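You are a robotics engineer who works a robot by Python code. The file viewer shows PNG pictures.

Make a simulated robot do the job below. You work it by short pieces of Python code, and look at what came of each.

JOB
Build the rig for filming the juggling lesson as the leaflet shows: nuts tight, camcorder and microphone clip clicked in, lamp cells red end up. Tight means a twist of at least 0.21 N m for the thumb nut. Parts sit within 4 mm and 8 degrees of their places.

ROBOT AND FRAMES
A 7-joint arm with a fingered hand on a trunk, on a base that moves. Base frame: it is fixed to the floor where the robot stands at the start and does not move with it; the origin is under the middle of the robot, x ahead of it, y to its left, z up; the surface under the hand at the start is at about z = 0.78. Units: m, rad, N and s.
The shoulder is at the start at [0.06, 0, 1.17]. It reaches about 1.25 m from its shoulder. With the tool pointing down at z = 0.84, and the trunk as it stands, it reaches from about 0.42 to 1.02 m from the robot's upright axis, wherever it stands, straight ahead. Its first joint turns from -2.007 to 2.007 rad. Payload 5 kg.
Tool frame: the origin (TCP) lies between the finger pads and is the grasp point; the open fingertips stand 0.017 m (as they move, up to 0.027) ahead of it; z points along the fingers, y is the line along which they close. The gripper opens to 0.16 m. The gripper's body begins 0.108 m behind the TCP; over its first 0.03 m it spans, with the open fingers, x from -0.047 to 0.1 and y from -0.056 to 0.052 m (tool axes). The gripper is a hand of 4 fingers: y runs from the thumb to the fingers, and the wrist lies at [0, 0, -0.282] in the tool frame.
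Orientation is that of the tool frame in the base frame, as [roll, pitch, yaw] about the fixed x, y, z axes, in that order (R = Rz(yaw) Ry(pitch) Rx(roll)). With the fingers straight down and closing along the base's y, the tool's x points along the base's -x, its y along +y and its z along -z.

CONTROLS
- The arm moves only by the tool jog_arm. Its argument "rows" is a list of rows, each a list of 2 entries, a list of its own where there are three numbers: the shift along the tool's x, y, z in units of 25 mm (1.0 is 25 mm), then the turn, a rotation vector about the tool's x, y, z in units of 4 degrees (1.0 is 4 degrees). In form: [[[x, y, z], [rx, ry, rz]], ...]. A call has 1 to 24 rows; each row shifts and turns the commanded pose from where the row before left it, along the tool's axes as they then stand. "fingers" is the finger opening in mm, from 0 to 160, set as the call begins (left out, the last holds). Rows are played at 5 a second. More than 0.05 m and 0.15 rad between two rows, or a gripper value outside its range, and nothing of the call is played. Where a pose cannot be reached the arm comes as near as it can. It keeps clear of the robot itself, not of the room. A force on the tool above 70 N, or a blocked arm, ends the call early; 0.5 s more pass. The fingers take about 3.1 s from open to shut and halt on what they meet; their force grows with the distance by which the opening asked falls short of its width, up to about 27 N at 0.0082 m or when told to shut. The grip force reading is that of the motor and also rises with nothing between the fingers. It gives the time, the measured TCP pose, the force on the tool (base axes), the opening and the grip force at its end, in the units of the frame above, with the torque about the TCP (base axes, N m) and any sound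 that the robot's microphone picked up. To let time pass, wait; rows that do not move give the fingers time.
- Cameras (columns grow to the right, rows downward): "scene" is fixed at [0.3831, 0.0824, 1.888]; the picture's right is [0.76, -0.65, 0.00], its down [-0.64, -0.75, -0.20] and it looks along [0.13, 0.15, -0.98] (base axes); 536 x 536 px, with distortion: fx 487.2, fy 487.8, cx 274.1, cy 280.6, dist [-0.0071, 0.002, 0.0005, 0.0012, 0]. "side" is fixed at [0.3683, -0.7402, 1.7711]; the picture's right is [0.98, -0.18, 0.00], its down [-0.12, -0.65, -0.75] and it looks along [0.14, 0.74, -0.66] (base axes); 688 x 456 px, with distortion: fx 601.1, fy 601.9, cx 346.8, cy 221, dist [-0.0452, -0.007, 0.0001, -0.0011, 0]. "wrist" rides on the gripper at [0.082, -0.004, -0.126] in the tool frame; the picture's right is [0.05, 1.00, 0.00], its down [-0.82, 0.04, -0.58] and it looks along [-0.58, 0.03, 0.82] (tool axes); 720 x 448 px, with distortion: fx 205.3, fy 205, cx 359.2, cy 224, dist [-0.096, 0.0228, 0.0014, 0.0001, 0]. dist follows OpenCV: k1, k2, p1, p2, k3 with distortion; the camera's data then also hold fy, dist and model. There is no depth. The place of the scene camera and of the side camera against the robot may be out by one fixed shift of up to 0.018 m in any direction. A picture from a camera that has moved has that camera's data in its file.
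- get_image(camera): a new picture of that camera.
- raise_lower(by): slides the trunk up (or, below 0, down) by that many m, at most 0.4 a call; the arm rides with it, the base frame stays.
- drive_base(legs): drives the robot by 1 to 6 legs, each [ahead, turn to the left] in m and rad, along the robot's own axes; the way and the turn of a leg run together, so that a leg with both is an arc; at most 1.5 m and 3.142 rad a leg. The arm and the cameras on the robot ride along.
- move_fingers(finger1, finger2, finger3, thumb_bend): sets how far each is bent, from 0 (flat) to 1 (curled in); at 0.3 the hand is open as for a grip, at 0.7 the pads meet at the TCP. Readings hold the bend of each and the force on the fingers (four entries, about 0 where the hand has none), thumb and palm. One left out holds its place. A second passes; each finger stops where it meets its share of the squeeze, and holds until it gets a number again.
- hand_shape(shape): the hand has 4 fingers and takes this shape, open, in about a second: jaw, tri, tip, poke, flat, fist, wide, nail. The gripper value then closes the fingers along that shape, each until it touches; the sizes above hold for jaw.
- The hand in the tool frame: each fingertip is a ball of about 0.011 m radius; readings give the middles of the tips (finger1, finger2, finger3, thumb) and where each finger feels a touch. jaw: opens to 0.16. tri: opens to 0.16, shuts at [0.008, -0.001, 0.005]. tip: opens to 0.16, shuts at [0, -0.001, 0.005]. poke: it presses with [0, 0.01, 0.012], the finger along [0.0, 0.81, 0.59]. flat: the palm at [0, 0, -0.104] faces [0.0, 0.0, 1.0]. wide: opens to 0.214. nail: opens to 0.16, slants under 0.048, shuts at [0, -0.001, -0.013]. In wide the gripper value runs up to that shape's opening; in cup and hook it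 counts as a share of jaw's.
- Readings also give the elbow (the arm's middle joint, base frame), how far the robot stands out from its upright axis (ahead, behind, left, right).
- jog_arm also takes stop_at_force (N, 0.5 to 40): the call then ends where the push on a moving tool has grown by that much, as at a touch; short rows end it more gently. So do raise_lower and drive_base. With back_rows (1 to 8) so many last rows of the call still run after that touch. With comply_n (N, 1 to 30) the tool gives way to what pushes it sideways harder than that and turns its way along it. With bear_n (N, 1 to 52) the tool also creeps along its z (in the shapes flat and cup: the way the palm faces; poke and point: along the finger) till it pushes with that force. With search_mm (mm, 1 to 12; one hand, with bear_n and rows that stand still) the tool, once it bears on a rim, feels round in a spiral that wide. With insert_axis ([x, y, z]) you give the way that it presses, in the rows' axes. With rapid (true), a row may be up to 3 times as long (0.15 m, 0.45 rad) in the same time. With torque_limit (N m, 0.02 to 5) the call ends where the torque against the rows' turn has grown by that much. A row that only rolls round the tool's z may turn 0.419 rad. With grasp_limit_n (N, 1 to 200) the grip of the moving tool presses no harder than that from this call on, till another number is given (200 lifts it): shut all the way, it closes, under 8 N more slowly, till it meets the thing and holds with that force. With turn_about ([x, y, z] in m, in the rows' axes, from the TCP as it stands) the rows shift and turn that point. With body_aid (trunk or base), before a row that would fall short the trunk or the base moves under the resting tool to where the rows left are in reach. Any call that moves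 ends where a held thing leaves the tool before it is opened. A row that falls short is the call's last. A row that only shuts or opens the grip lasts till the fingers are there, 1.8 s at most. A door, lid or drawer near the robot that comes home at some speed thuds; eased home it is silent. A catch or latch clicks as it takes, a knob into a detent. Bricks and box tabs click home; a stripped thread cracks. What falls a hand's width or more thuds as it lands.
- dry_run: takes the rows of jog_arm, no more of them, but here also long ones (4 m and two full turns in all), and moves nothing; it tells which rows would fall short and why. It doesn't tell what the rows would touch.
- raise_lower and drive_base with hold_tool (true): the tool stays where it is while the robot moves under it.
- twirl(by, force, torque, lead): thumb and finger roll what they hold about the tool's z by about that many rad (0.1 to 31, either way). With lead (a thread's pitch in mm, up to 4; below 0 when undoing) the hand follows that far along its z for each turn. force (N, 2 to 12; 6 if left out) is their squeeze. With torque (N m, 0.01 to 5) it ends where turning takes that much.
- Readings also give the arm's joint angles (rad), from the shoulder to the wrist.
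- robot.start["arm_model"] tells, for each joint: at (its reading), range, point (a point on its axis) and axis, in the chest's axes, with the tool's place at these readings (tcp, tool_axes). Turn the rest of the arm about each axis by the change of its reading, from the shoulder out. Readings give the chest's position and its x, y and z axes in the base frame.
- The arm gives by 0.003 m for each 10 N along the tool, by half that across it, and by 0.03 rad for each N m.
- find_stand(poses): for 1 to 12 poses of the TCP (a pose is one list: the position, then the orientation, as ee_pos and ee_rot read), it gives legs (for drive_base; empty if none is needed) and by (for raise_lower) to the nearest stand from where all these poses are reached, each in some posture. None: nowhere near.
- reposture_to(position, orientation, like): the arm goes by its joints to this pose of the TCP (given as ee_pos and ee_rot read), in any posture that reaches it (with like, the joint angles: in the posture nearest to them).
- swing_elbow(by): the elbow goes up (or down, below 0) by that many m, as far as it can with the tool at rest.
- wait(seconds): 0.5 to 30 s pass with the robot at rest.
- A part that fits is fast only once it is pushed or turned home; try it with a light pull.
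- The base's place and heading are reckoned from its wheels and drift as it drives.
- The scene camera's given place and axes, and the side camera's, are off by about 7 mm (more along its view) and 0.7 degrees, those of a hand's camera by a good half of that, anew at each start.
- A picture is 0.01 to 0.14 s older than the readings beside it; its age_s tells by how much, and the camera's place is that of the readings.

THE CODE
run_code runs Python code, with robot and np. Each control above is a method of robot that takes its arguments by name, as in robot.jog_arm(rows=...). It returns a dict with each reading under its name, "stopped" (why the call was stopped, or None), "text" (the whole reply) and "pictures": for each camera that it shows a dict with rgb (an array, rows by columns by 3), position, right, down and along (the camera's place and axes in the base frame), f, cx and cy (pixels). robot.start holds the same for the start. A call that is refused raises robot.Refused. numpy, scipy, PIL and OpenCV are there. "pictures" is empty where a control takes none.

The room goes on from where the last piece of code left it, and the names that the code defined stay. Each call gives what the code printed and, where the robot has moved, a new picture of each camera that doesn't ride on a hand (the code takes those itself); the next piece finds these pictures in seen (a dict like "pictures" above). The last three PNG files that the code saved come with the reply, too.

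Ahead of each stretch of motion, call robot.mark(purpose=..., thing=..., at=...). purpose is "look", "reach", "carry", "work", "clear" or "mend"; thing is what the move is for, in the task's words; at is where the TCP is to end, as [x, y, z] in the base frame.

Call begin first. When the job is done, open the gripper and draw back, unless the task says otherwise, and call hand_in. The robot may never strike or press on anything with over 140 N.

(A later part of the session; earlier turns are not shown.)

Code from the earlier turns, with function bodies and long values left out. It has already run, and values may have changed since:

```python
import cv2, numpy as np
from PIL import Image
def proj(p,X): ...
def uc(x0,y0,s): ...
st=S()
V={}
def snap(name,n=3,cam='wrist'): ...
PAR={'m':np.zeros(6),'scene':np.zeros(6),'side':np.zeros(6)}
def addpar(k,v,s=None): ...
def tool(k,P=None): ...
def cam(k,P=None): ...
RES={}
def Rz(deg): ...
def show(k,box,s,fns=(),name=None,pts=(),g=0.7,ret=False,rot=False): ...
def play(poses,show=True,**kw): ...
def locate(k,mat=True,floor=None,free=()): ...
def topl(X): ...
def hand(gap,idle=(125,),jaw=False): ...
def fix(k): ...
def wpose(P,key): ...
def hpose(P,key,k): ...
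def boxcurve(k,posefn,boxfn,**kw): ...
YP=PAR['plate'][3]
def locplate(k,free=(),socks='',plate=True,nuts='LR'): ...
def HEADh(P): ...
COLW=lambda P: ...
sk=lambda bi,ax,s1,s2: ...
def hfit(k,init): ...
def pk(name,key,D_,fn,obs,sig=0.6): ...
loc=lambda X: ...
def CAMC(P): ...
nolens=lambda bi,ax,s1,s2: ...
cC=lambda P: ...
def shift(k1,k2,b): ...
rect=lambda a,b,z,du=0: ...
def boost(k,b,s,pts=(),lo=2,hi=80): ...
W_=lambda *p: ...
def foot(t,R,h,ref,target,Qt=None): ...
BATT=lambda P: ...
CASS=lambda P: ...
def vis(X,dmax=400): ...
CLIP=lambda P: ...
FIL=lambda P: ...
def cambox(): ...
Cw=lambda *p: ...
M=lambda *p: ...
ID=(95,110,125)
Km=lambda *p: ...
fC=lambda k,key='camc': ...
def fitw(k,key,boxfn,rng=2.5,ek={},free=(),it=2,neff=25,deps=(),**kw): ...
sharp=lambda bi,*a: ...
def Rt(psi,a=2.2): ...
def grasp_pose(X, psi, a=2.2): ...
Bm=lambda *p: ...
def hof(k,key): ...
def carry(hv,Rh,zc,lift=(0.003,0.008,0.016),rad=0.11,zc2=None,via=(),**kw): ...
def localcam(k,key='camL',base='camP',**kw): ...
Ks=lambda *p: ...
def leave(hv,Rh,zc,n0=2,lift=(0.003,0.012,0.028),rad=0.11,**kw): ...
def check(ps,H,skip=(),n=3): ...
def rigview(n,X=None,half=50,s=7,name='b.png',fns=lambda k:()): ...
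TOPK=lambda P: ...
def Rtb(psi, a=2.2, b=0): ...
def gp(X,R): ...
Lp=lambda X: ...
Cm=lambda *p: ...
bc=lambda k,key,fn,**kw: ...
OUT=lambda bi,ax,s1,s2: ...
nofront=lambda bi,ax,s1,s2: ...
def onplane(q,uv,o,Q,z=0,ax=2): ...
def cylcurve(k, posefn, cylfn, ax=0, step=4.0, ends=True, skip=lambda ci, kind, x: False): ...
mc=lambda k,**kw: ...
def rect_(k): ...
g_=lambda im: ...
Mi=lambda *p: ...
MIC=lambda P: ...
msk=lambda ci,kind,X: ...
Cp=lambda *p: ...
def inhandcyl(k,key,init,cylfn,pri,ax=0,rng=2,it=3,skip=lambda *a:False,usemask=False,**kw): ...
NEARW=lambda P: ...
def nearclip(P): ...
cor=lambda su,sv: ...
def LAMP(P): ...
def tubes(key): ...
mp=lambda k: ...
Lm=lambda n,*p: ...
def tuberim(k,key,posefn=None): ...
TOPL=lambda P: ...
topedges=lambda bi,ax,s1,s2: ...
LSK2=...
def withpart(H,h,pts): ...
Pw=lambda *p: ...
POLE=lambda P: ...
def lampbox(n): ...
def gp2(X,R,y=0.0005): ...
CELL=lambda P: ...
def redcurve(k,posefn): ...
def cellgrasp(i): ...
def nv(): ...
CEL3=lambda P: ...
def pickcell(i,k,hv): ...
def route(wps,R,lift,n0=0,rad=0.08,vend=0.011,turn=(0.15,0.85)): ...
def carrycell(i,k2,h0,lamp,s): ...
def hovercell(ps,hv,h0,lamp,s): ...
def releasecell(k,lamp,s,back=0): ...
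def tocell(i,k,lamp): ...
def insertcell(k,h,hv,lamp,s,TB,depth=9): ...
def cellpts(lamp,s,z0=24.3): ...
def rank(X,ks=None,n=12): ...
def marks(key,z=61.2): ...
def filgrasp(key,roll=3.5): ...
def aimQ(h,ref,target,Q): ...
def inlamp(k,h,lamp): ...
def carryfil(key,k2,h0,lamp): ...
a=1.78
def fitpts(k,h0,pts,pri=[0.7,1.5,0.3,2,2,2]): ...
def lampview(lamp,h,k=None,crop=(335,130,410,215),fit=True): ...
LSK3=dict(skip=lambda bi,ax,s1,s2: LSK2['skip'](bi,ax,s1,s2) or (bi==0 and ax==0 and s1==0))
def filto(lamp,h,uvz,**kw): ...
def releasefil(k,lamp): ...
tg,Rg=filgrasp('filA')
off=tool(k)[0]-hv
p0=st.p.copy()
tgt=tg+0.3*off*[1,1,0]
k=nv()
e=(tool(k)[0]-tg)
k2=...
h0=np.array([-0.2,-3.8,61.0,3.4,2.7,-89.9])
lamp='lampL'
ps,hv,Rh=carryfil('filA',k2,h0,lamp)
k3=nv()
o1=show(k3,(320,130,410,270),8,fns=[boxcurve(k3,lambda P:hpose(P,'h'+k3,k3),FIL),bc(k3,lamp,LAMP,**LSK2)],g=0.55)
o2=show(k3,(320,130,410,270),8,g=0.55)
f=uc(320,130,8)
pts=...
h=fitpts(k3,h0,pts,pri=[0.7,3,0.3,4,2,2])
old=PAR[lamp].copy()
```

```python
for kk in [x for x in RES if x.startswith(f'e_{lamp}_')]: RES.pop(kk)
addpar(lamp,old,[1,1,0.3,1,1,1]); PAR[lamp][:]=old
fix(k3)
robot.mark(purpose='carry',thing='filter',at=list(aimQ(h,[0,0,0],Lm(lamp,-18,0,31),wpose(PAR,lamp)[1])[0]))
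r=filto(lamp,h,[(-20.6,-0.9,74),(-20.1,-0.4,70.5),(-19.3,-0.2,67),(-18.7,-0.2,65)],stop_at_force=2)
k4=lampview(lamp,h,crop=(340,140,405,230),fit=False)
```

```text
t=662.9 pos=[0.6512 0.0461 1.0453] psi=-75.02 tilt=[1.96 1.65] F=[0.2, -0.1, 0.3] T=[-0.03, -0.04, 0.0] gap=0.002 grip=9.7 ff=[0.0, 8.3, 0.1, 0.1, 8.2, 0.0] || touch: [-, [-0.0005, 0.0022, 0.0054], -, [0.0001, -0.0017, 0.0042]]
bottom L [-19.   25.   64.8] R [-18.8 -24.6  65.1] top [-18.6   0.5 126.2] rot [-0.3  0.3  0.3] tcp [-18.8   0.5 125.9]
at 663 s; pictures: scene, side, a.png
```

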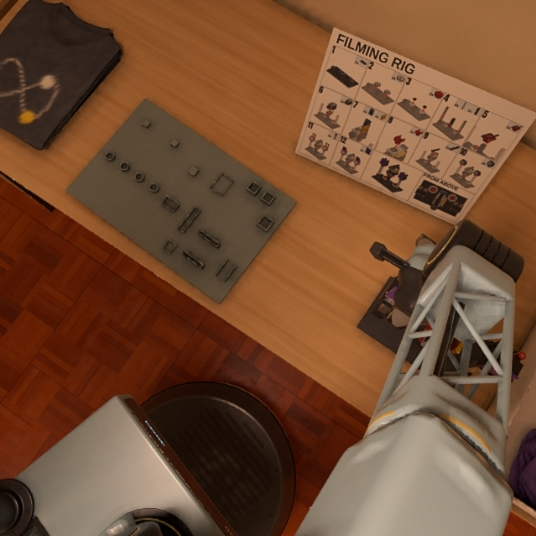

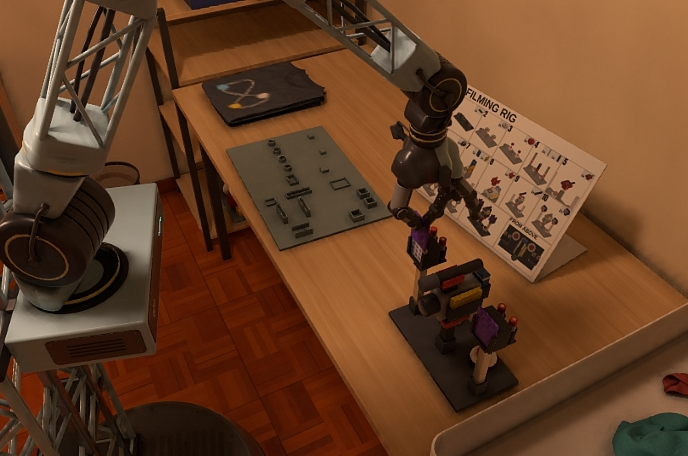

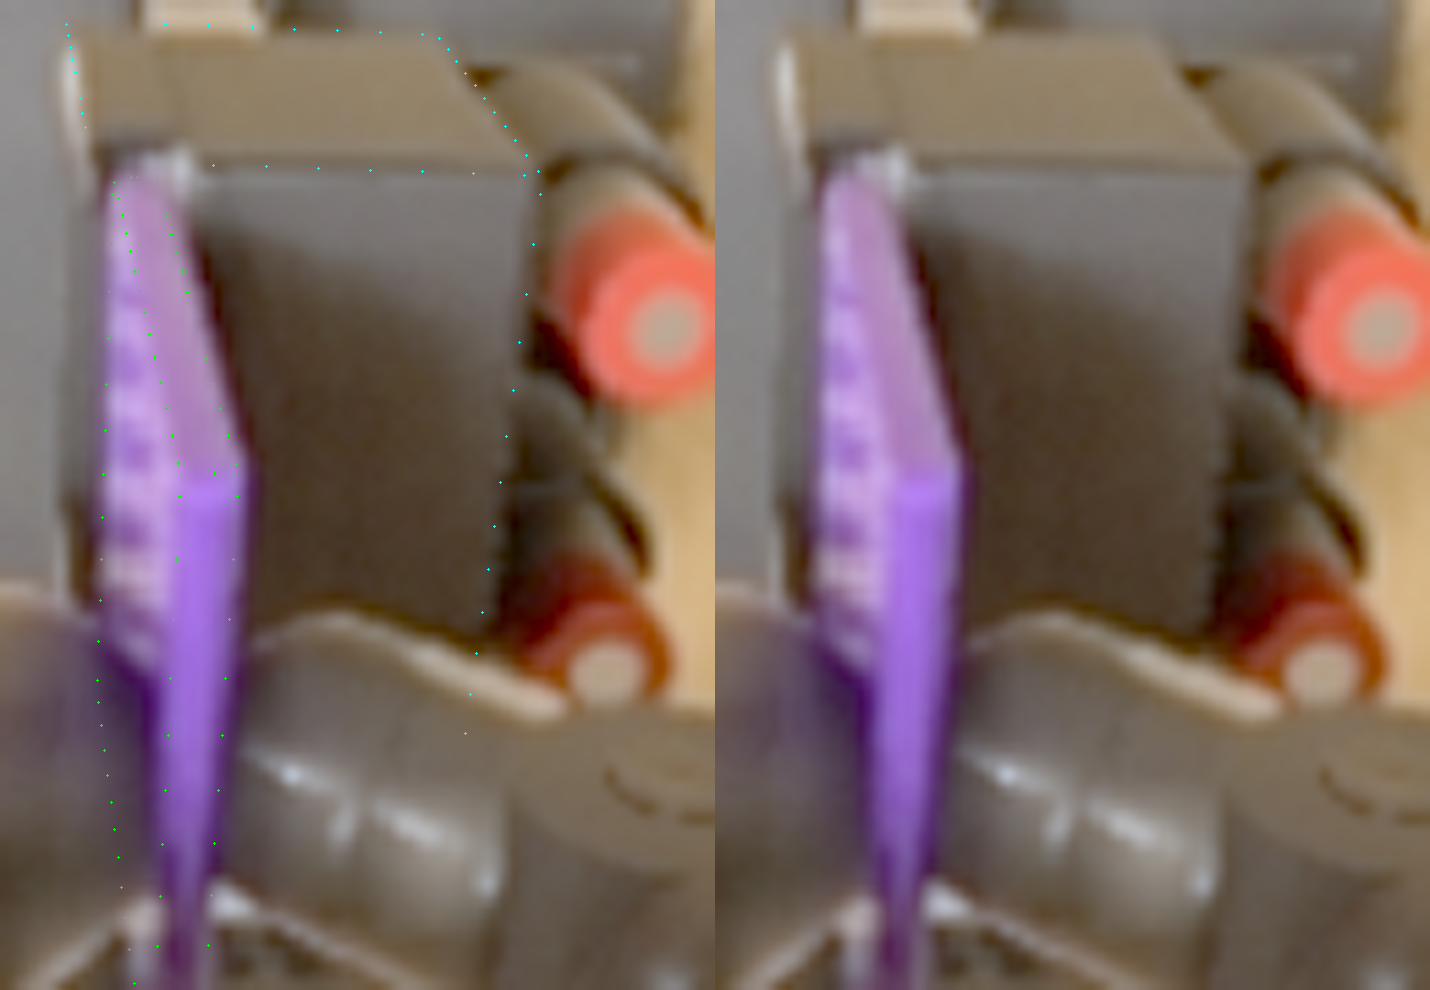

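```python
fix(k4)
r=filto(lamp,h,[(-17.7,-0.3,64.3),(-17.5,-0.3,63),(-17.5,-0.3,61),(-17.6,-0.3,59),(-17.7,-0.2,56),(-17.8,-0.2,52),(-17.9,-0.2,47),(-17.9,-0.2,42),(-17.9,-0.2,37),(-17.9,-0.2,33.5),(-17.9,-0.2,31.5)],stop_at_force=2.5)
k4=lampview(lamp,h,crop=(340,150,405,240),fit=False)
```

```text
t=665.6 pos=[0.6501 0.0484 1.0124] psi=-75.56 tilt=[2.39 2.1 ] F=[-0.1, -1.0, -0.3] T=[0.01, 0.0, 0.02] gap=0.002 grip=10.3 ff=[0.1, 8.3, 0.0, 0.0, 8.2, 0.1] || touch: [-, [0.0004, 0.0019, 0.0052], -, [0.0, -0.0023, 0.0042]]
bottom L [-17.4  25.1  30.8] R [-17.6 -24.5  30.8] top [-17.6   0.3  92.1] rot [ 0.1 -0.1 -0.2] tcp [-17.8   0.2  91.8]
at 666 s; pictures: scene, side, a.png
```

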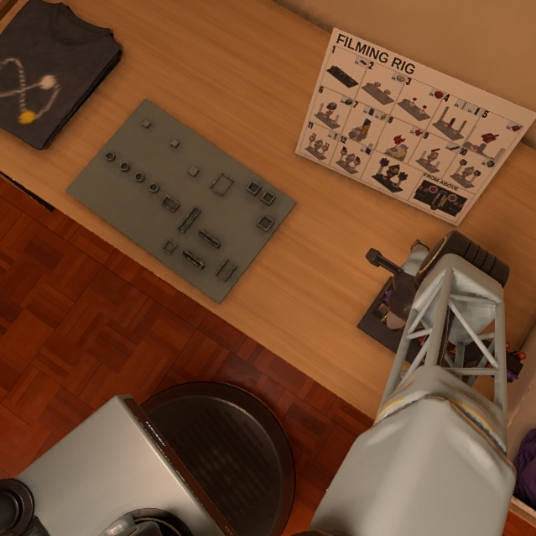

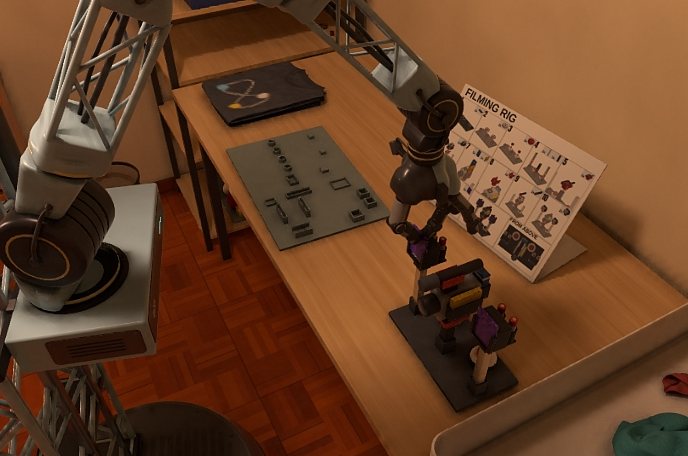

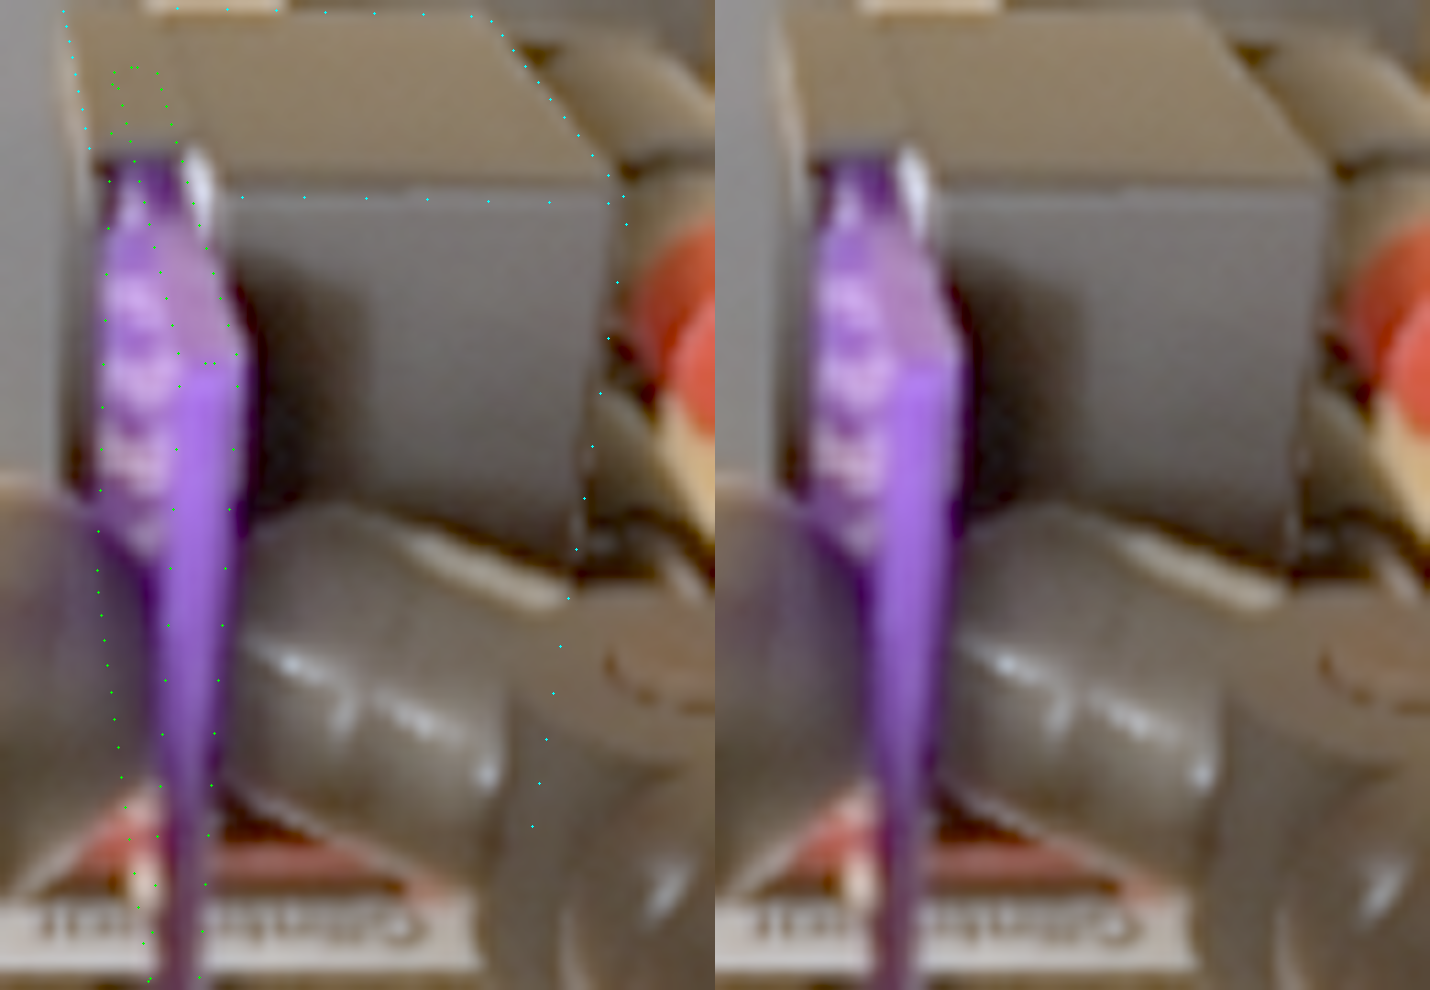

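```python
k5=releasefil(k4,lamp)
```

```text
t=668.1 pos=[0.65   0.0476 1.0466] psi=-75.56 tilt=[2.46 2.06] F=[-0.6, -0.5, -0.4] T=[0.03, 0.01, 0.0] gap=0.0201 grip=0.0 ff=[0.1, 0.0, 0.0, 0.0, 0.0, 0.0]
lampL [662.2   51.98 919.48  14.35   0.37   2.81] [0.44 0.27 0.29 0.4  0.29 0.4 ] n 46 med 0.61
[-10.9708 108.8429 129.4093]
at 668 s; pictures: scene, side, a.png, b.png
```

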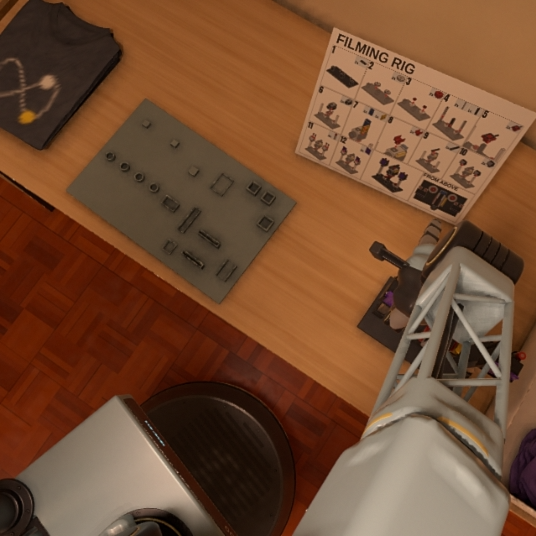

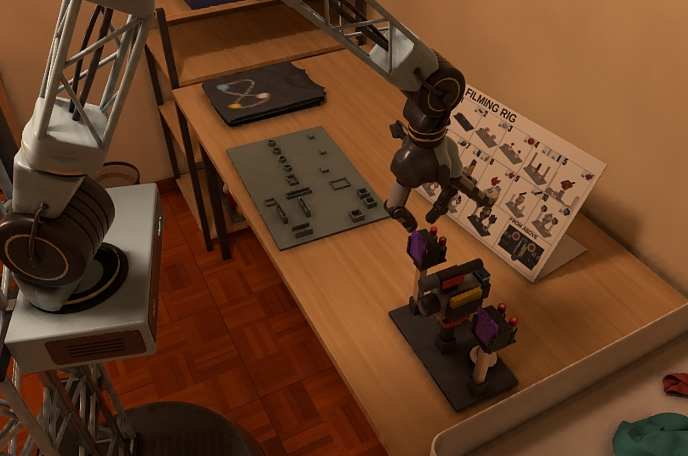

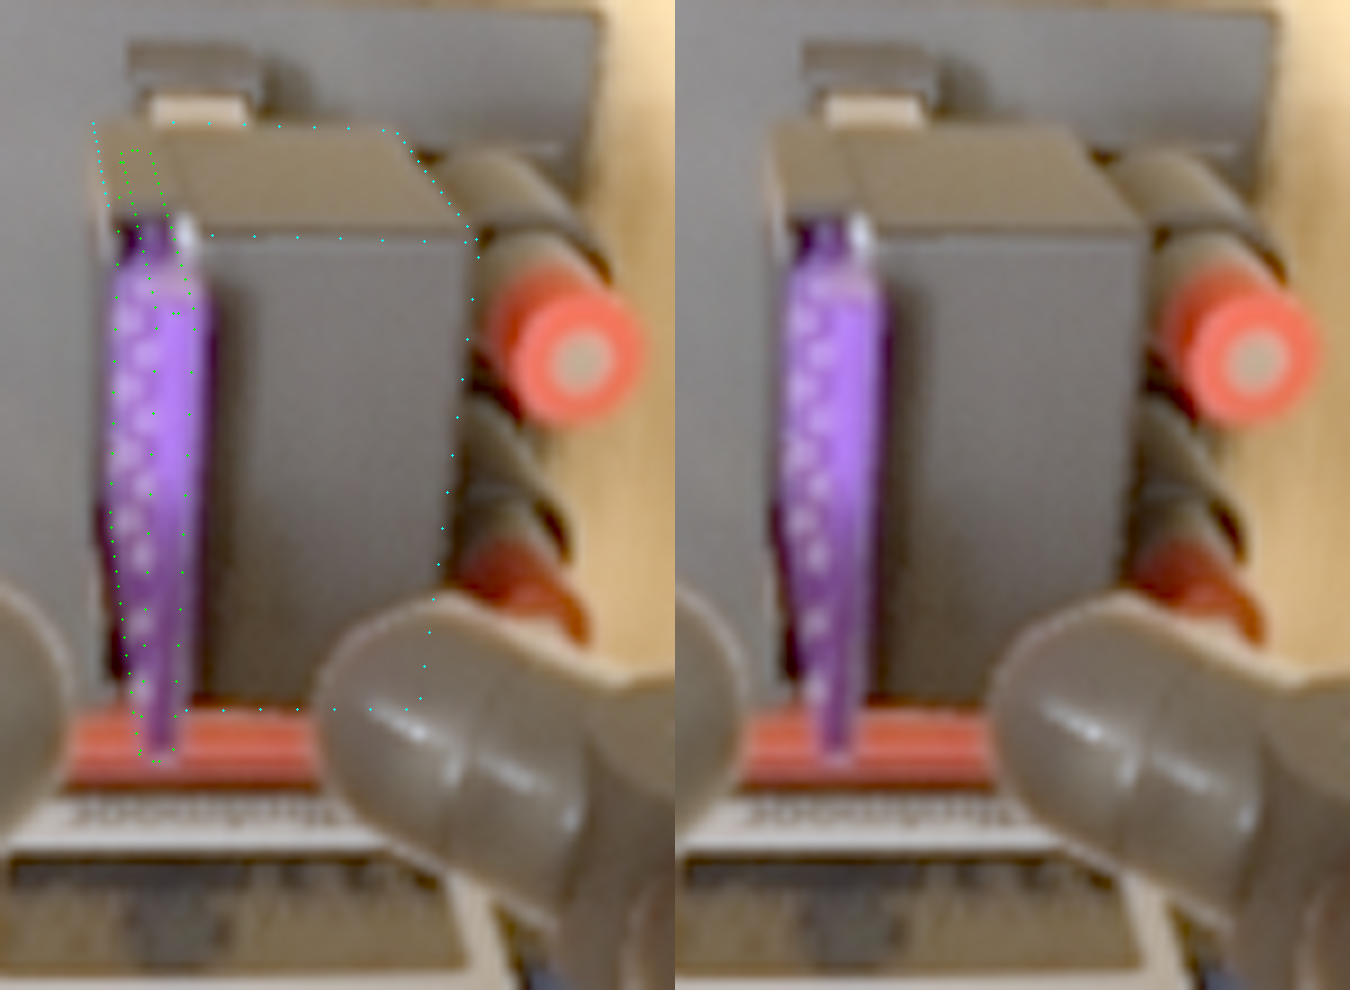

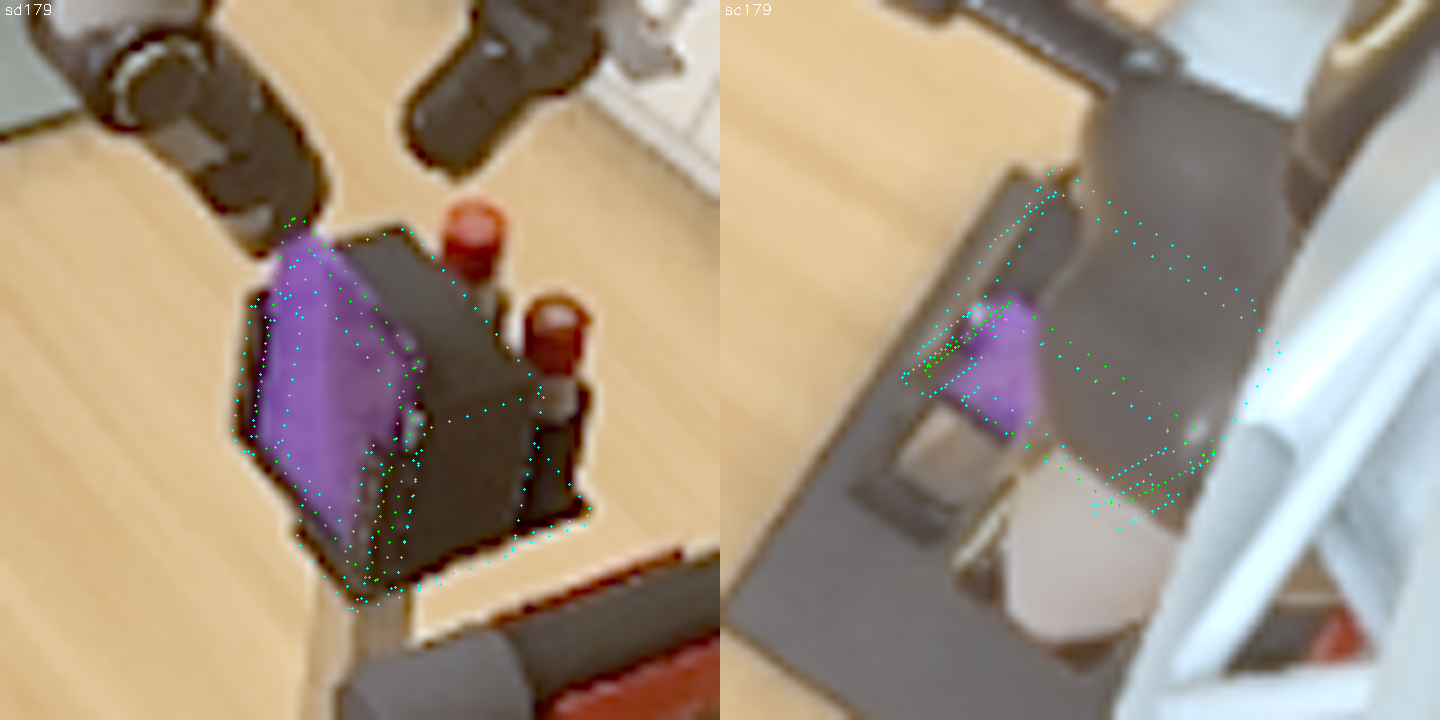

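```python
for kk in PAR:
    if not (kk.startswith('hw') or kk.startswith('w') or kk.startswith('t') and kk[1:2]=='w' or 'w1' in kk or 'w2' in kk or 'w3' in kk or 'w4' in kk or 'w5' in kk or 'w6' in kk or 'w7' in kk or 'w8' in kk or 'w9' in kk):
        v=np.asarray(PAR[kk]); print(kk,v.round(2), topl(v[:3]*1e-3).round(1) if len(v)==6 and v[2]>700 else '')
```

```text
m [-1.18  0.5  -2.83 -4.97  6.1  -1.81] 
scene [  0.87   5.68 -16.44  -1.02  -1.4    7.12] 
side [-4.93  1.87 -8.12 -0.37  4.66 -7.15] 
v_w0 [-0.    0.47  0.52 -1.19 -0.97 -0.66] 
p_disc1 [367.75 642.87 798.85] 
p_disc2 [375.56 565.24 799.25] 
p_nut1 [494.55 658.69 803.71] 
p_nut2 [491.96 573.42 803.52] 
p_matFR [397.23 293.2  786.08] 
p_matBR [686.86 364.77 785.39] 
p_matFL [287.9  740.   784.06] 
p_pole1 [630.09 453.85 935.35] 
p_pole2 [639.73 411.67 936.81] 
p_col [594.26 371.49 887.35] 
p_shoe [564.28 507.67 860.9 ] 
p_cell1 [419.37 735.73 837.38] 
p_cell4 [451.6  604.92 837.15] 
p_pFL [600.92  57.79 784.72] 
p_pBL [733.39  91.09 792.86] 
p_pBR [ 799.36 -158.93  790.89] 
p_pFR [ 666.92 -193.35  788.11] 
p_sockL [659.29  50.83 824.94] 
p_sockC [686.78 -53.39 822.88] 
p_sockR [ 714.89 -157.67  824.81] 
p_studL [720.    14.95 817.29] 
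p_studR [749.95 -97.23 817.21] 
mat [487.46 551.55 786.86  13.73 299.7  459.68] [-51.5 636.5  -3.2]
plate [700.76 -50.39 790.07  14.88 139.46 260.18] [0. 0. 0.]
zf [-0.26] 
zt [781.] 
disc1 [368.05 642.74] 
disc2 [375.73 565.45] 
discs [799.69  25.83] 
rb [10.35 12.29] 
disc1b [341.55 709.06] 
disc1c [341.72 709.07] 
disc1d [347.04 705.46] 
disc1e [346.82 704.88] 
h13 [  1.23 -20.36   8.45   4.82  -0.83  -0.02] 
h14 [  0.05 -20.81   9.98   3.76  -1.27  -0.05] 
sockC [-13.7   34.6   28.22  23.36] 
sockS [-13.71 108.28  34.86  24.27  19.4 ] 
stud [36.52 58.32 26.5   4.  ] 
h15 [ -0.03 -20.8   10.17   3.74  -1.58  -0.07] 
disc2b [375.65 565.7 ] 
h19 [ 0.05 -3.53 11.6  -1.09  6.33  0.76] 
disc2c [368.75 587.87] 
h22 [-0.49 -8.87  8.    0.03 -1.14 -0.04] 
h23 [ 1.71 -5.25 15.08  2.12 -1.58  9.98] 
disc2d [367.25 598.21] 
h25 [  0.4  -12.31   9.46  12.57   0.45   0.04] 
h26 [ -0.3  -12.44  10.31  12.4    0.79   0.08] 
nut1 [494.89 658.53] 
nut2 [492.11 573.1 ] 
nuts [802.76  13.67] 
cells [837.63   6.78] 
cell1 [419.66 735.88] 
cell2 [430.39 692.31] 
cell3 [441.02 648.77] 
cell4 [451.56 605.05] 
h31 [-0.91 -0.79  5.33  0.55  0.87 -0.  ] 
h32 [-1.04 -0.79  5.34  0.35  2.09 -0.  ] 
h33 [-2.68 -1.52 10.53  0.56 -6.49  0.  ] 
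nL [720.96  15.03 821.14] 
h54 [-1.06  0.22  5.84  0.14  1.54 -0.  ] 
pole1 [629.92 453.03 786.77  14.68   0.03   0.02] [ 60.8 504.7  -3.3]
pole2 [639.67 412.06 787.16  14.76   0.01   0.12] [ 59.7 462.6  -2.9]
col [595.37 369.5  786.86  13.55   0.03   0.13] [  6.  432.9  -3.2]
poleD [  7.79 149.91] 
colD [ 9.88 99.98] 
h75 [-0.91 -0.56  4.2   0.92 -0.2  -0.13] 
h76 [-0.68 -0.3   4.45  1.19  0.05 -1.04] 
h78 [ 0.08 -0.76  3.89  1.39  0.11  0.24] 
h79 [ 1.15 -0.72  3.77  2.52  3.66  0.02] 
h81 [-0.8   0.73  3.39  1.55 -0.03 -0.78] 
h82 [-1.09  0.93  3.24  2.23  0.19 -0.85] 
head [548.8  579.4  787.11  13.26  -0.14   0.03] [ 14.9 647.7  -3. ]
headD [27.76 23.54 21.39 30.95 23.3  17.4  38.36 13.98  0.59] 
h86 [-15.42  -0.42   4.63   0.49  -4.96   1.14] 
h87 [-15.39  -0.62   5.18   0.33  -4.13   0.79] 
colP [687.51 -53.91 790.07  14.88   0.     0.  ] [-13.7  -0.    0. ]
h85 [-15.86  -2.61   6.12  -0.01   1.45   0.09] 
headP [687.43 -53.87 870.55  16.33  -0.11  -0.01] [-13.8   0.1  80.5]
camc [582.13 511.25 786.9   13.9   -0.     0.01] [ 29.6 573.3  -3.2]
camD [ 42.41  21.09  11.04  67.64 -18.28  13.42  11.18  76.28   1.71  32.6   37.1   55.19  64.72  17.66  54.25  22.89] 
h92 [ 0.17  7.67 48.86  0.3   0.35  0.74] 
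h93 [ 0.05  8.3  48.82  0.08  0.4   0.61] 
h94 [ 1.33  6.74 48.85  0.48  0.08 -0.07] 
batt [457.15 549.81 786.86  13.93  -0.    -0.04] [-81.3 642.6  -3.2]
battD [ 7.91 15.02 55.06] 
cass [466.71 490.44 786.84  14.16   0.49  -0.39] [-87.3 582.8  -3.2]
cassD [29.81  5.19 47.9 ] 
clip [392.23 469.31 786.86  13.66   0.24   0.08] [-164.7  581.5   -3.2]
clipD [21.83 13.65 18.93 36.59 10.18 22.85] 
filA [472.86 422.   786.86  13.36  -0.33  -0.29] [-98.9 515.1  -3.2]
filD [ 1.78 24.79 61.27] 
filB [414.23 407.88 786.86  12.65  -0.06  -0.04] [-159.2  516.5   -3.2]
camP [690.74 -52.42 902.89  14.7    0.07   0.24] [-10.2   0.6 112.8]
kpD [  1.6  -29.74  32.97   7.66  54.14] 
h100 [-1.44 -2.06 53.88  3.05  0.34  0.46] 
camL [690.53 -53.5  903.04  14.96  -0.21   0.33] [-10.7  -0.4 113. ]
h101 [-1.43 -1.41 53.85  4.1   0.46  0.55] 
h104 [10.02 -2.86 46.77  4.66 -0.89 -0.04] 
h105 [ 9.5  -2.59 46.8   4.05 -0.82  0.76] 
h106 [ 9.64 -2.31 46.81  3.91 -0.81  0.78] 
casP [699.73 -80.4  925.89  15.01   0.72  -0.  ] [ -8.7 -28.7 135.8]
h111 [ 2.35 -1.17 35.19  2.53 19.88  0.1 ] 
h109 [ 3.18 -2.89 35.05  2.54 19.95  0.35] 
h112 [ 2.63 -1.01 35.21  2.82 20.79 -0.03] 
h113 [ 1.79 -1.02 35.06  2.39 18.76 -0.01] 
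mic [456.81 339.92 801.63  13.87  -0.04   0.15] [-135.5  439.9   11.6]
micD [-26.99  64.99   9.77 -55.    12.82 -58.63   9.77] 
clipP [672.94 -58.25 972.13  15.14  -0.01  -0.1 ] [-28.9  -0.5 182.1]
h118 [ -1.13  -5.34   8.15   1.14   0.7  -89.66] 
h119 [ -1.45  -5.34   8.2    1.55   0.78 -89.37] 
lamp2 [558.89 664.21 786.88  13.54  -0.01   0.33] [ 46.4 727.1  -3.2]
lamp1 [538.71 749.74 786.86  14.09  -0.32  -0.19] [ 48.9 814.9  -3.2]
lampD [ 14.51  27.66  21.71  69.6   11.92  -0.8  -22.94  61.22  25.5   16.    51.45  10.1 ] 
micP [ 672.3   -58.03 1003.96   14.94   -0.02    0.7 ] [-29.5  -0.1 213.9]
ptR [ 715.01 -157.77  941.14   14.48   -0.     -0.  ] [ -13.8 -107.4  151.1]
ptD [7.86] 
ptL [659.5   50.53 941.19  15.     0.    -0.  ] [-14.  108.1 151.1]
h126 [  0.57  -4.09  69.96   2.92   3.84 -88.91] 
h122 [ -0.2   -4.33  70.83   1.91   2.66 -90.18] 
h127 [  0.33  -3.89  69.04   2.98   3.16 -88.21] 
h128 [  0.09  -3.53  69.58   2.92   3.07 -88.64] 
hx [ -0.36  -4.03  70.36   3.37   3.36 -89.08] 
h129 [  0.07  -3.61  69.21   3.2    3.17 -88.72] 
lampR [ 719.14 -156.28  919.86   15.17   -0.08    1.47] [  -9.4 -107.1  129.8]
h135 [  0.02  -2.79  71.03   2.27   1.99 -89.89] 
h136 [ -0.11  -2.88  70.77   2.5    1.92 -89.92] 
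h137 [  0.64  -2.95  70.55   1.44   2.95 -89.31] 
h138 [ -0.78  -3.32  70.29   2.87   2.46 -89.37] 
h139 [ -0.18  -2.91  70.07   2.22   2.59 -89.63] 
lampL [662.2   51.98 919.48  14.35   0.37   2.81] [-11.  108.8 129.4]
C1 [419.8  735.98 786.84  13.7    0.19  -0.16] [-69.5 832.2  -3.2]
C2 [430.6  692.33 786.89  13.7    0.16  -0.2 ] [-70.3 787.2  -3.2]
C3 [441.11 648.81 786.85  13.7    0.14  -0.32] [-71.3 742.4  -3.2]
C4 [451.79 605.13 786.83  13.7    0.03  -0.2 ] [-72.2 697.5  -3.2]
celD [ 6.7  38.92 50.72] 
lampRc-1 [ 746.85 -166.48  942.89   14.88   -0.34    1.92] [  14.7 -124.   152.8]
lampRc1 [ 739.08 -134.86  944.19   14.88   -0.71    1.45] [ 15.3 -91.5 154.1]
lampLc-1 [691.29  42.81 945.62  14.88  -0.37   1.12] [ 14.8  92.5 155.6]
lampLc1 [684.31  74.16 943.33  14.88  -0.71   1.99] [ 16.1 124.6 153.3]
lampRfil [ 702.58 -160.9   944.5    15.17   -0.08    1.47] [ -26.6 -107.3  154.4]
lampLfil [646.16  47.41 944.47  14.35   0.37   2.81] [-27.6 108.5 154.4]
at 668 s; pictures: none, as the robot has not moved
```

```python
snap('sd180',8,'side')
def nomlamp(s):
    key='nom%d'%s; addpar(key,[*(Pw(-12.9,s*108.3,129.4)*1e3),YP,0,0],[1]*6); return key
POLEB=lambda P:[(-7.8,7.8,-7.8,7.8,35,129)]
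rows=[]
for s in (1,-1):
    key=nomlamp(s); pk_='nomp%d'%s; addpar(pk_,[*(Pw(-13.7,s*108.3,0)*1e3),YP,0,0],[1]*6)
    c=proj(cam('sd180'),Pw(-10,s*108,120)[None])[0]
    rows+= [show(kk,(c[0]-28,c[1]-55,c[0]+28,c[1]+52),6,fns=[bc(kk,key,LAMP),bc(kk,pk_,POLEB)],g=0.6) for kk in ('sd140','sd180')]
Image.fromarray(np.hstack(rows)).save('a.png')
rows=[]
for s in (1,-1):
    c=proj(cam('sd180'),Pw(-10,s*108,120)[None])[0]; x0,y0=int(c[0]-28),int(c[1]-55)
    A=V['sd140']['rgb'][y0:y0+107,x0:x0+56].astype(np.float32).mean(2); B=V['sd180']['rgb'][y0:y0+107,x0:x0+56].astype(np.float32).mean(2)
    im=np.stack([A,B,B],2)*1.8; rows.append(cv2.resize(im,None,fx=9,fy=9,interpolation=cv2.INTER_CUBIC).clip(0,255).astype(np.uint8))
Image.fromarray(np.hstack(rows)).save('b.png')
```

```text
at 668 s; pictures: a.png, b.png
```

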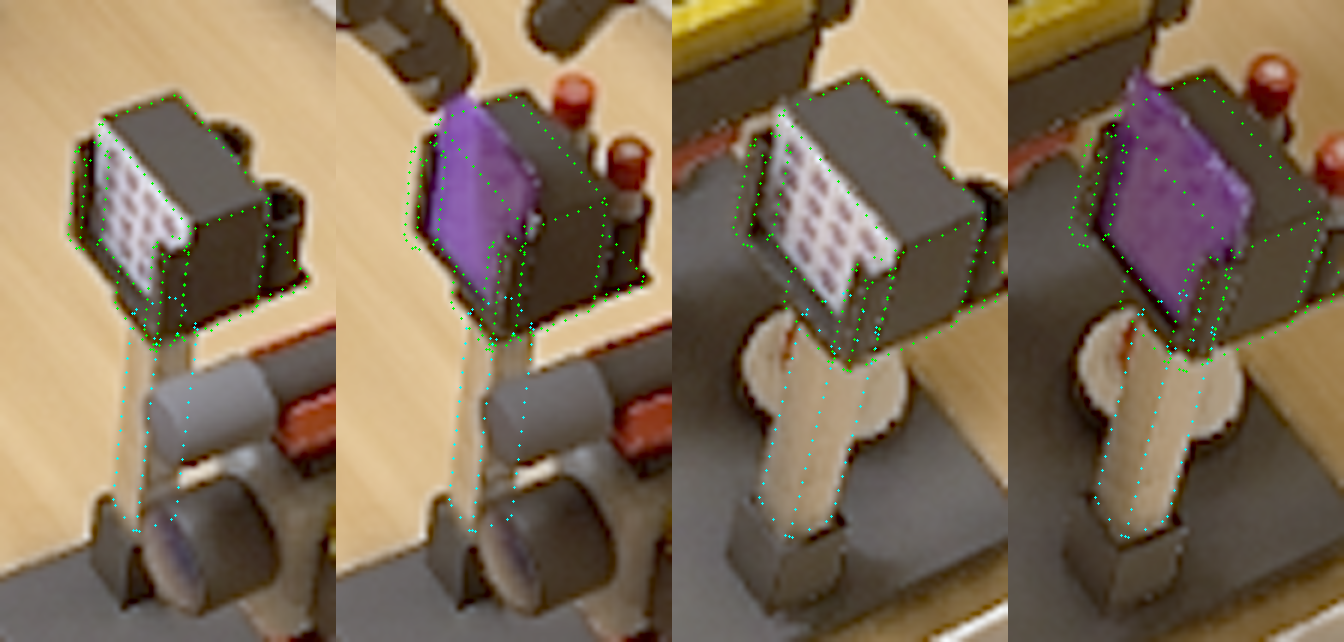

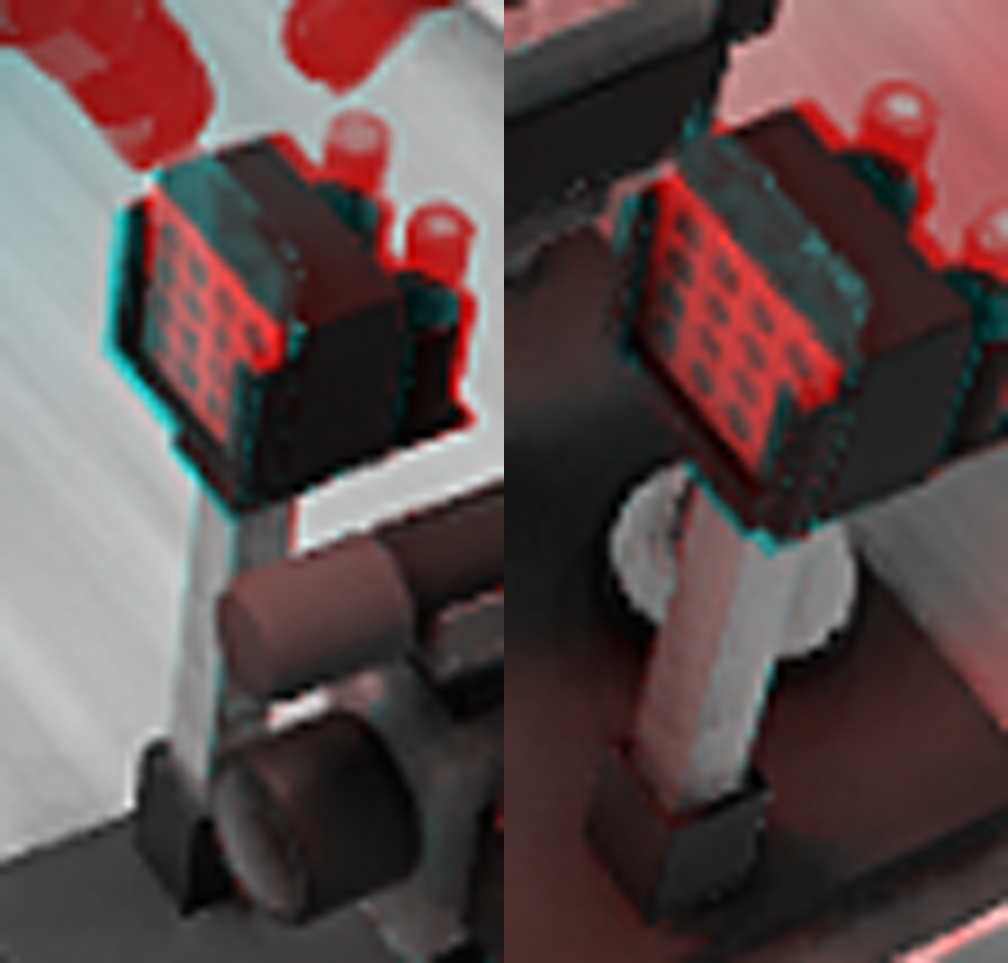

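```python
from scipy import ndimage as ndi
def edgepos(kk,p0,p1,n,rng=4,N=9):
    # mean sub-pixel place of the strongest edge across the world segment p0-p1, in mm along world direction n
    q=cam('sd180'); im=V[kk]['rgb'].astype(np.float32).mean(2); ds=np.arange(-rng,rng+8.01,0.1); prof=0
    for t in np.linspace(0,1,N):
        X=p0+(p1-p0)*t+ds[:,None]*n*1e-3; u=proj(q,X); prof=prof+ndi.map_coordinates(im,[u[:,1],u[:,0]],order=3)
    g=np.abs(np.gradient(prof)); i=g.argmax(); return round(ds[i],1)
eu=Rz(YP)[:,0]
for s in (1,-1):
    N=lambda u,v,w:Pw(-12.9+u,s*108.3+v,129.4+w)
    T={'rail front z30':(N(-22.9,27.7,26),N(-22.9,27.7,36)),'rail front z54':(N(-22.9,27.7,50),N(-22.9,27.7,58)),'floor front':(N(-22.9,24,21.7),N(-22.9,0,21.7)),
       'top back':(N(14.5,27,69.6),N(14.5,22,69.6)),'outer tube z36':(N(35.6,-16,32),N(35.6,-16,42)),
       'pole back z100':(Pw(-5.9,s*108.3-7.8,98),Pw(-5.9,s*108.3-7.8,108)),'pole front z100':(Pw(-21.5,s*108.3+7.8,85),Pw(-21.5,s*108.3+7.8,105)),'pole front z50':(Pw(-21.5,s*108.3+7.8,42),Pw(-21.5,s*108.3+7.8,58))}
    print('lamp',s)
    for nme,(p0,p1) in T.items(): print('  ',nme,[edgepos(kk,p0,p1,eu) for kk in ('sd140','sd145','sd152','sd70','sd71','sd180')])
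```

```text
lamp 1
   rail front z30 [np.float64(0.4), np.float64(0.4), np.float64(0.4), np.float64(1.0), np.float64(2.7), np.float64(2.7)]
   rail front z54 [np.float64(8.3), np.float64(8.2), np.float64(8.2), np.float64(12.0), np.float64(3.4), np.float64(3.4)]
   floor front [np.float64(0.8), np.float64(0.8), np.float64(0.8), np.float64(2.4), np.float64(4.0), np.float64(3.9)]
   top back [np.float64(0.7), np.float64(0.6), np.float64(0.7), np.float64(4.4), np.float64(5.3), np.float64(5.3)]
   outer tube z36 [np.float64(3.0), np.float64(2.9), np.float64(2.9), np.float64(5.2), np.float64(5.9), np.float64(5.8)]
   pole back z100 [np.float64(4.4), np.float64(4.3), np.float64(4.3), np.float64(4.5), np.float64(4.6), np.float64(4.7)]
   pole front z100 [np.float64(10.3), np.float64(10.3), np.float64(10.4), np.float64(11.4), np.float64(11.7), np.float64(11.7)]
   pole front z50 [np.float64(11.1), np.float64(11.1), np.float64(11.1), np.float64(11.4), np.float64(11.5), np.float64(11.5)]
lamp -1
   rail front z30 [np.float64(5.3), np.float64(7.6), np.float64(8.0), np.float64(1.5), np.float64(1.5), np.float64(12.0)]
   rail front z54 [np.float64(9.1), np.float64(11.9), np.float64(2.4), np.float64(2.6), np.float64(2.6), np.float64(2.7)]
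   floor front [np.float64(9.4), np.float64(11.5), np.float64(12.0), np.float64(12.0), np.float64(12.0), np.float64(9.2)]
   top back [np.float64(1.1), np.float64(2.7), np.float64(4.9), np.float64(5.4), np.float64(5.4), np.float64(5.3)]
   outer tube z36 [np.float64(5.0), np.float64(7.7), np.float64(8.1), np.float64(8.2), np.float64(8.5), np.float64(8.0)]
   pole back z100 [np.float64(12.0), np.float64(12.0), np.float64(12.0), np.float64(12.0), np.float64(12.0), np.float64(12.0)]
   pole front z100 [np.float64(12.0), np.float64(0.9), np.float64(1.0), np.float64(-1.5), np.float64(-1.3), np.float64(-1.3)]
   pole front z50 [np.float64(-1.1), np.float64(-0.6), np.float64(-0.8), np.float64(-0.7), np.float64(-0.7), np.float64(-0.8)]
at 668 s; pictures: none, as the robot has not moved
```

```python
fix(k5); c=topl(st.p); print(c.round(1)); zP=topl(Lm('lampL',-10,0,92))[2]; print(zP)
R0=st.R.copy()
P_=lambda u,w,v=c[1]:(Pw(u,v,w),R0)
ps=[P_(c[0]-1.5,c[2]-12),P_(-26,zP+10),P_(-28,zP+2.5),P_(-30.5,zP),P_(-33.5,zP),P_(-36.5,zP),P_(-39,zP),P_(-41,zP),P_(-42,zP)]
check(ps,hand(20,ID),skip=('lampLfil',),n=4)
robot.mark(purpose='work',thing='lamp',at=list(ps[-1][0]))
r=play(ps,stop_at_force=2.5)
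k6=nv(); snap(k6); locplate(k6); print(topl(tool(k6)[0]).round(1))
def lean(kk,s):
    N=lambda u,v,w:Pw(-12.9+u,s*108.3+v,129.4+w)
    T={'rail z30':(N(-22.9,27.7,26),N(-22.9,27.7,36)),'floor front':(N(-22.9,24,21.7),N(-22.9,0,21.7)),'top back':(N(14.5,27,69.6),N(14.5,22,69.6)),'outer tube z36':(N(35.6,-16,32),N(35.6,-16,42)),'pole z100':(Pw(-21.5,s*108.3+7.8,85),Pw(-21.5,s*108.3+7.8,105))}
    print({n_:(float(edgepos('sd140',p0,p1,eu)),float(edgepos(kk,p0,p1,eu))) for n_,(p0,p1) in T.items()})
def leanview(kk,s,ref='sd180'):
    snap(kk,5,'side'); lean(kk,s); c=proj(cam('sd180'),Pw(-10,s*108,165)[None])[0]
    Image.fromarray(np.hstack([show(x,(c[0]-26,c[1]-34,c[0]+30,c[1]+36),8,fns=[bc(x,'nom%d'%s,LAMP)],g=0.6) for x in ('sd140',ref,kk)])).save('b.png')
leanview('sd181',1)
show(k6,(320,140,430,260),8,fns=[bc(k6,'nom1',LAMP,**LSK2)],name='a.png',g=0.55)
```

```text
[-23.5 107.8 256.3]
221.75600162498006
[(4.7, 'lampL', 'f2', 4), (26.8, 'lampLc-1', 'f2', 1)]
t=670.9 pos=[0.6311 0.0433 1.0117] psi=-75.57 tilt=[2.45 2.11] F=[0.4, 0.4, -0.6] T=[-0.01, -0.03, 0.01] gap=0.0203 grip=0.0 ff=[0.0, 0.3, 0.0, 0.1, 0.1, 0.0]
[-42.9 107.3 221.3]
{'rail z30': (0.4, -3.4), 'floor front': (0.8, -1.5), 'top back': (0.7, 5.8), 'outer tube z36': (3.0, -0.7), 'pole z100': (10.3, 8.9)}
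at 671 s; pictures: scene, side, b.png, a.png
```

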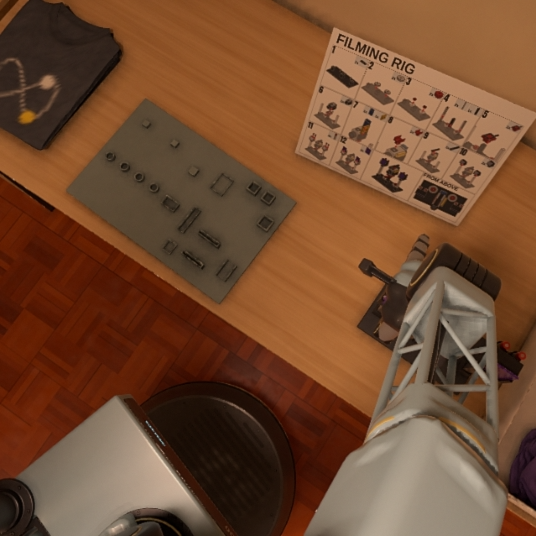

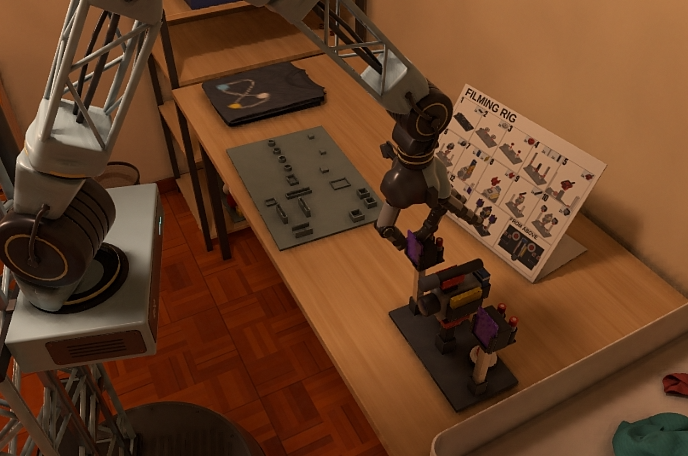

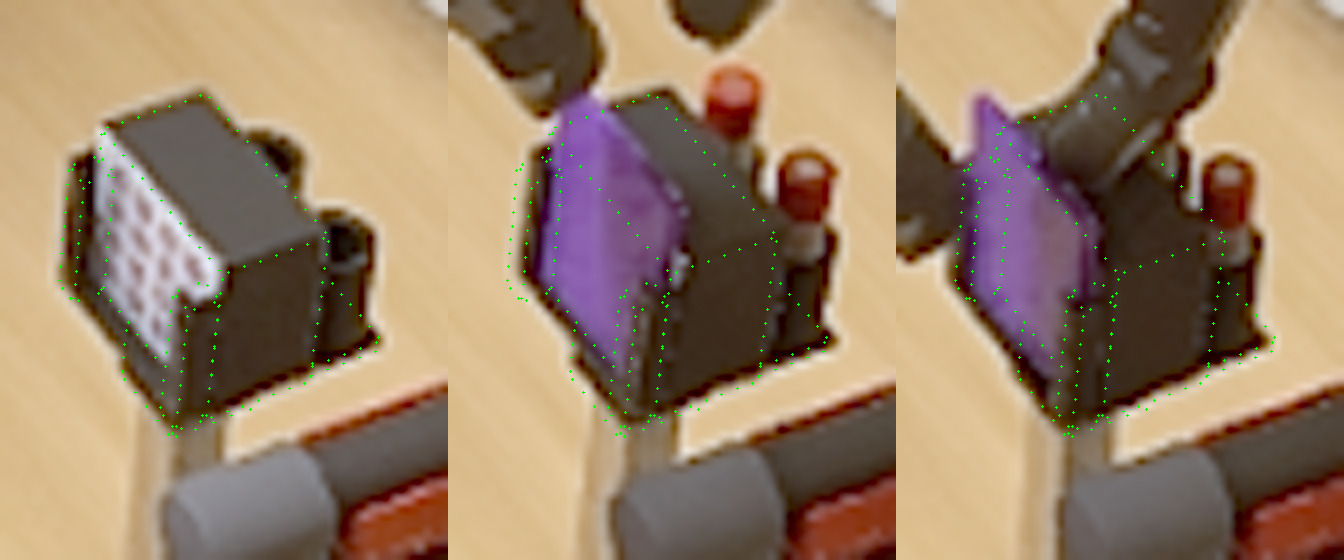

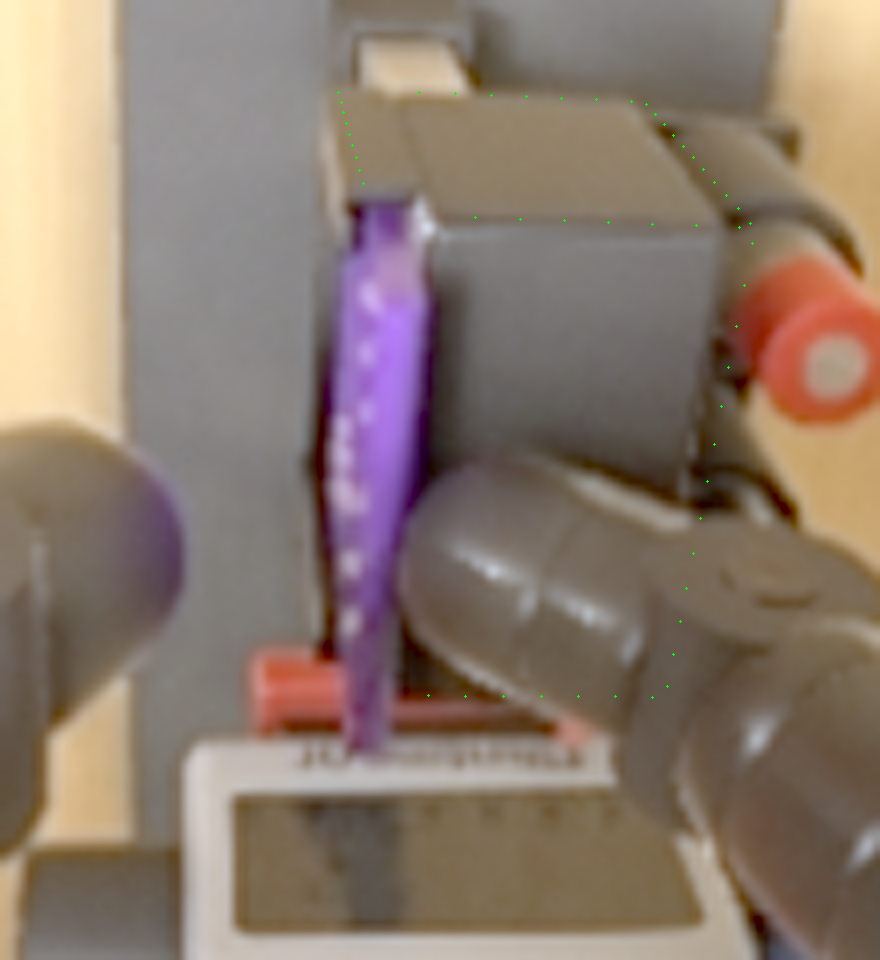

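```python
fix(k6); c=topl(st.p); R0=st.R.copy()
P_=lambda u,w,v=c[1]:(Pw(u,v,w),R0)
ps=[P_(c[0]+1.5,c[2]+0.3),P_(c[0]+3,c[2]+0.8),P_(c[0]+4.5,c[2]+1.5),P_(c[0]+6,c[2]+3),P_(c[0]+7.5,c[2]+7),P_(c[0]+9,c[2]+18),P_(c[0]+10,c[2]+34)]
robot.mark(purpose='clear',thing='lamp',at=list(ps[-1][0]))
r=play(ps)
k7=nv(); snap(k7); locplate(k7); print(topl(tool(k7)[0]).round(1))
leanview('sd182',1)
show(k7,(320,130,430,250),8,fns=[bc(k7,'nom1',LAMP,**LSK2)],name='a.png',g=0.55)
```

```text
t=672.8 pos=[0.6421 0.0443 1.0456] psi=-75.57 tilt=[2.43 2.17] F=[0.0, 0.0, -0.7] T=[-0.03, 0.05, -0.01] gap=0.0203 grip=0.0 ff=[0.1, 0.0, 0.0, 0.0, 0.0, 0.0]
[-33.2 105.8 254.8]
{'rail z30': (0.4, 0.7), 'floor front': (0.8, 2.2), 'top back': (0.7, 3.0), 'outer tube z36': (3.0, 3.7), 'pole z100': (10.3, 10.7)}
at 673 s; pictures: scene, side, b.png, a.png
```

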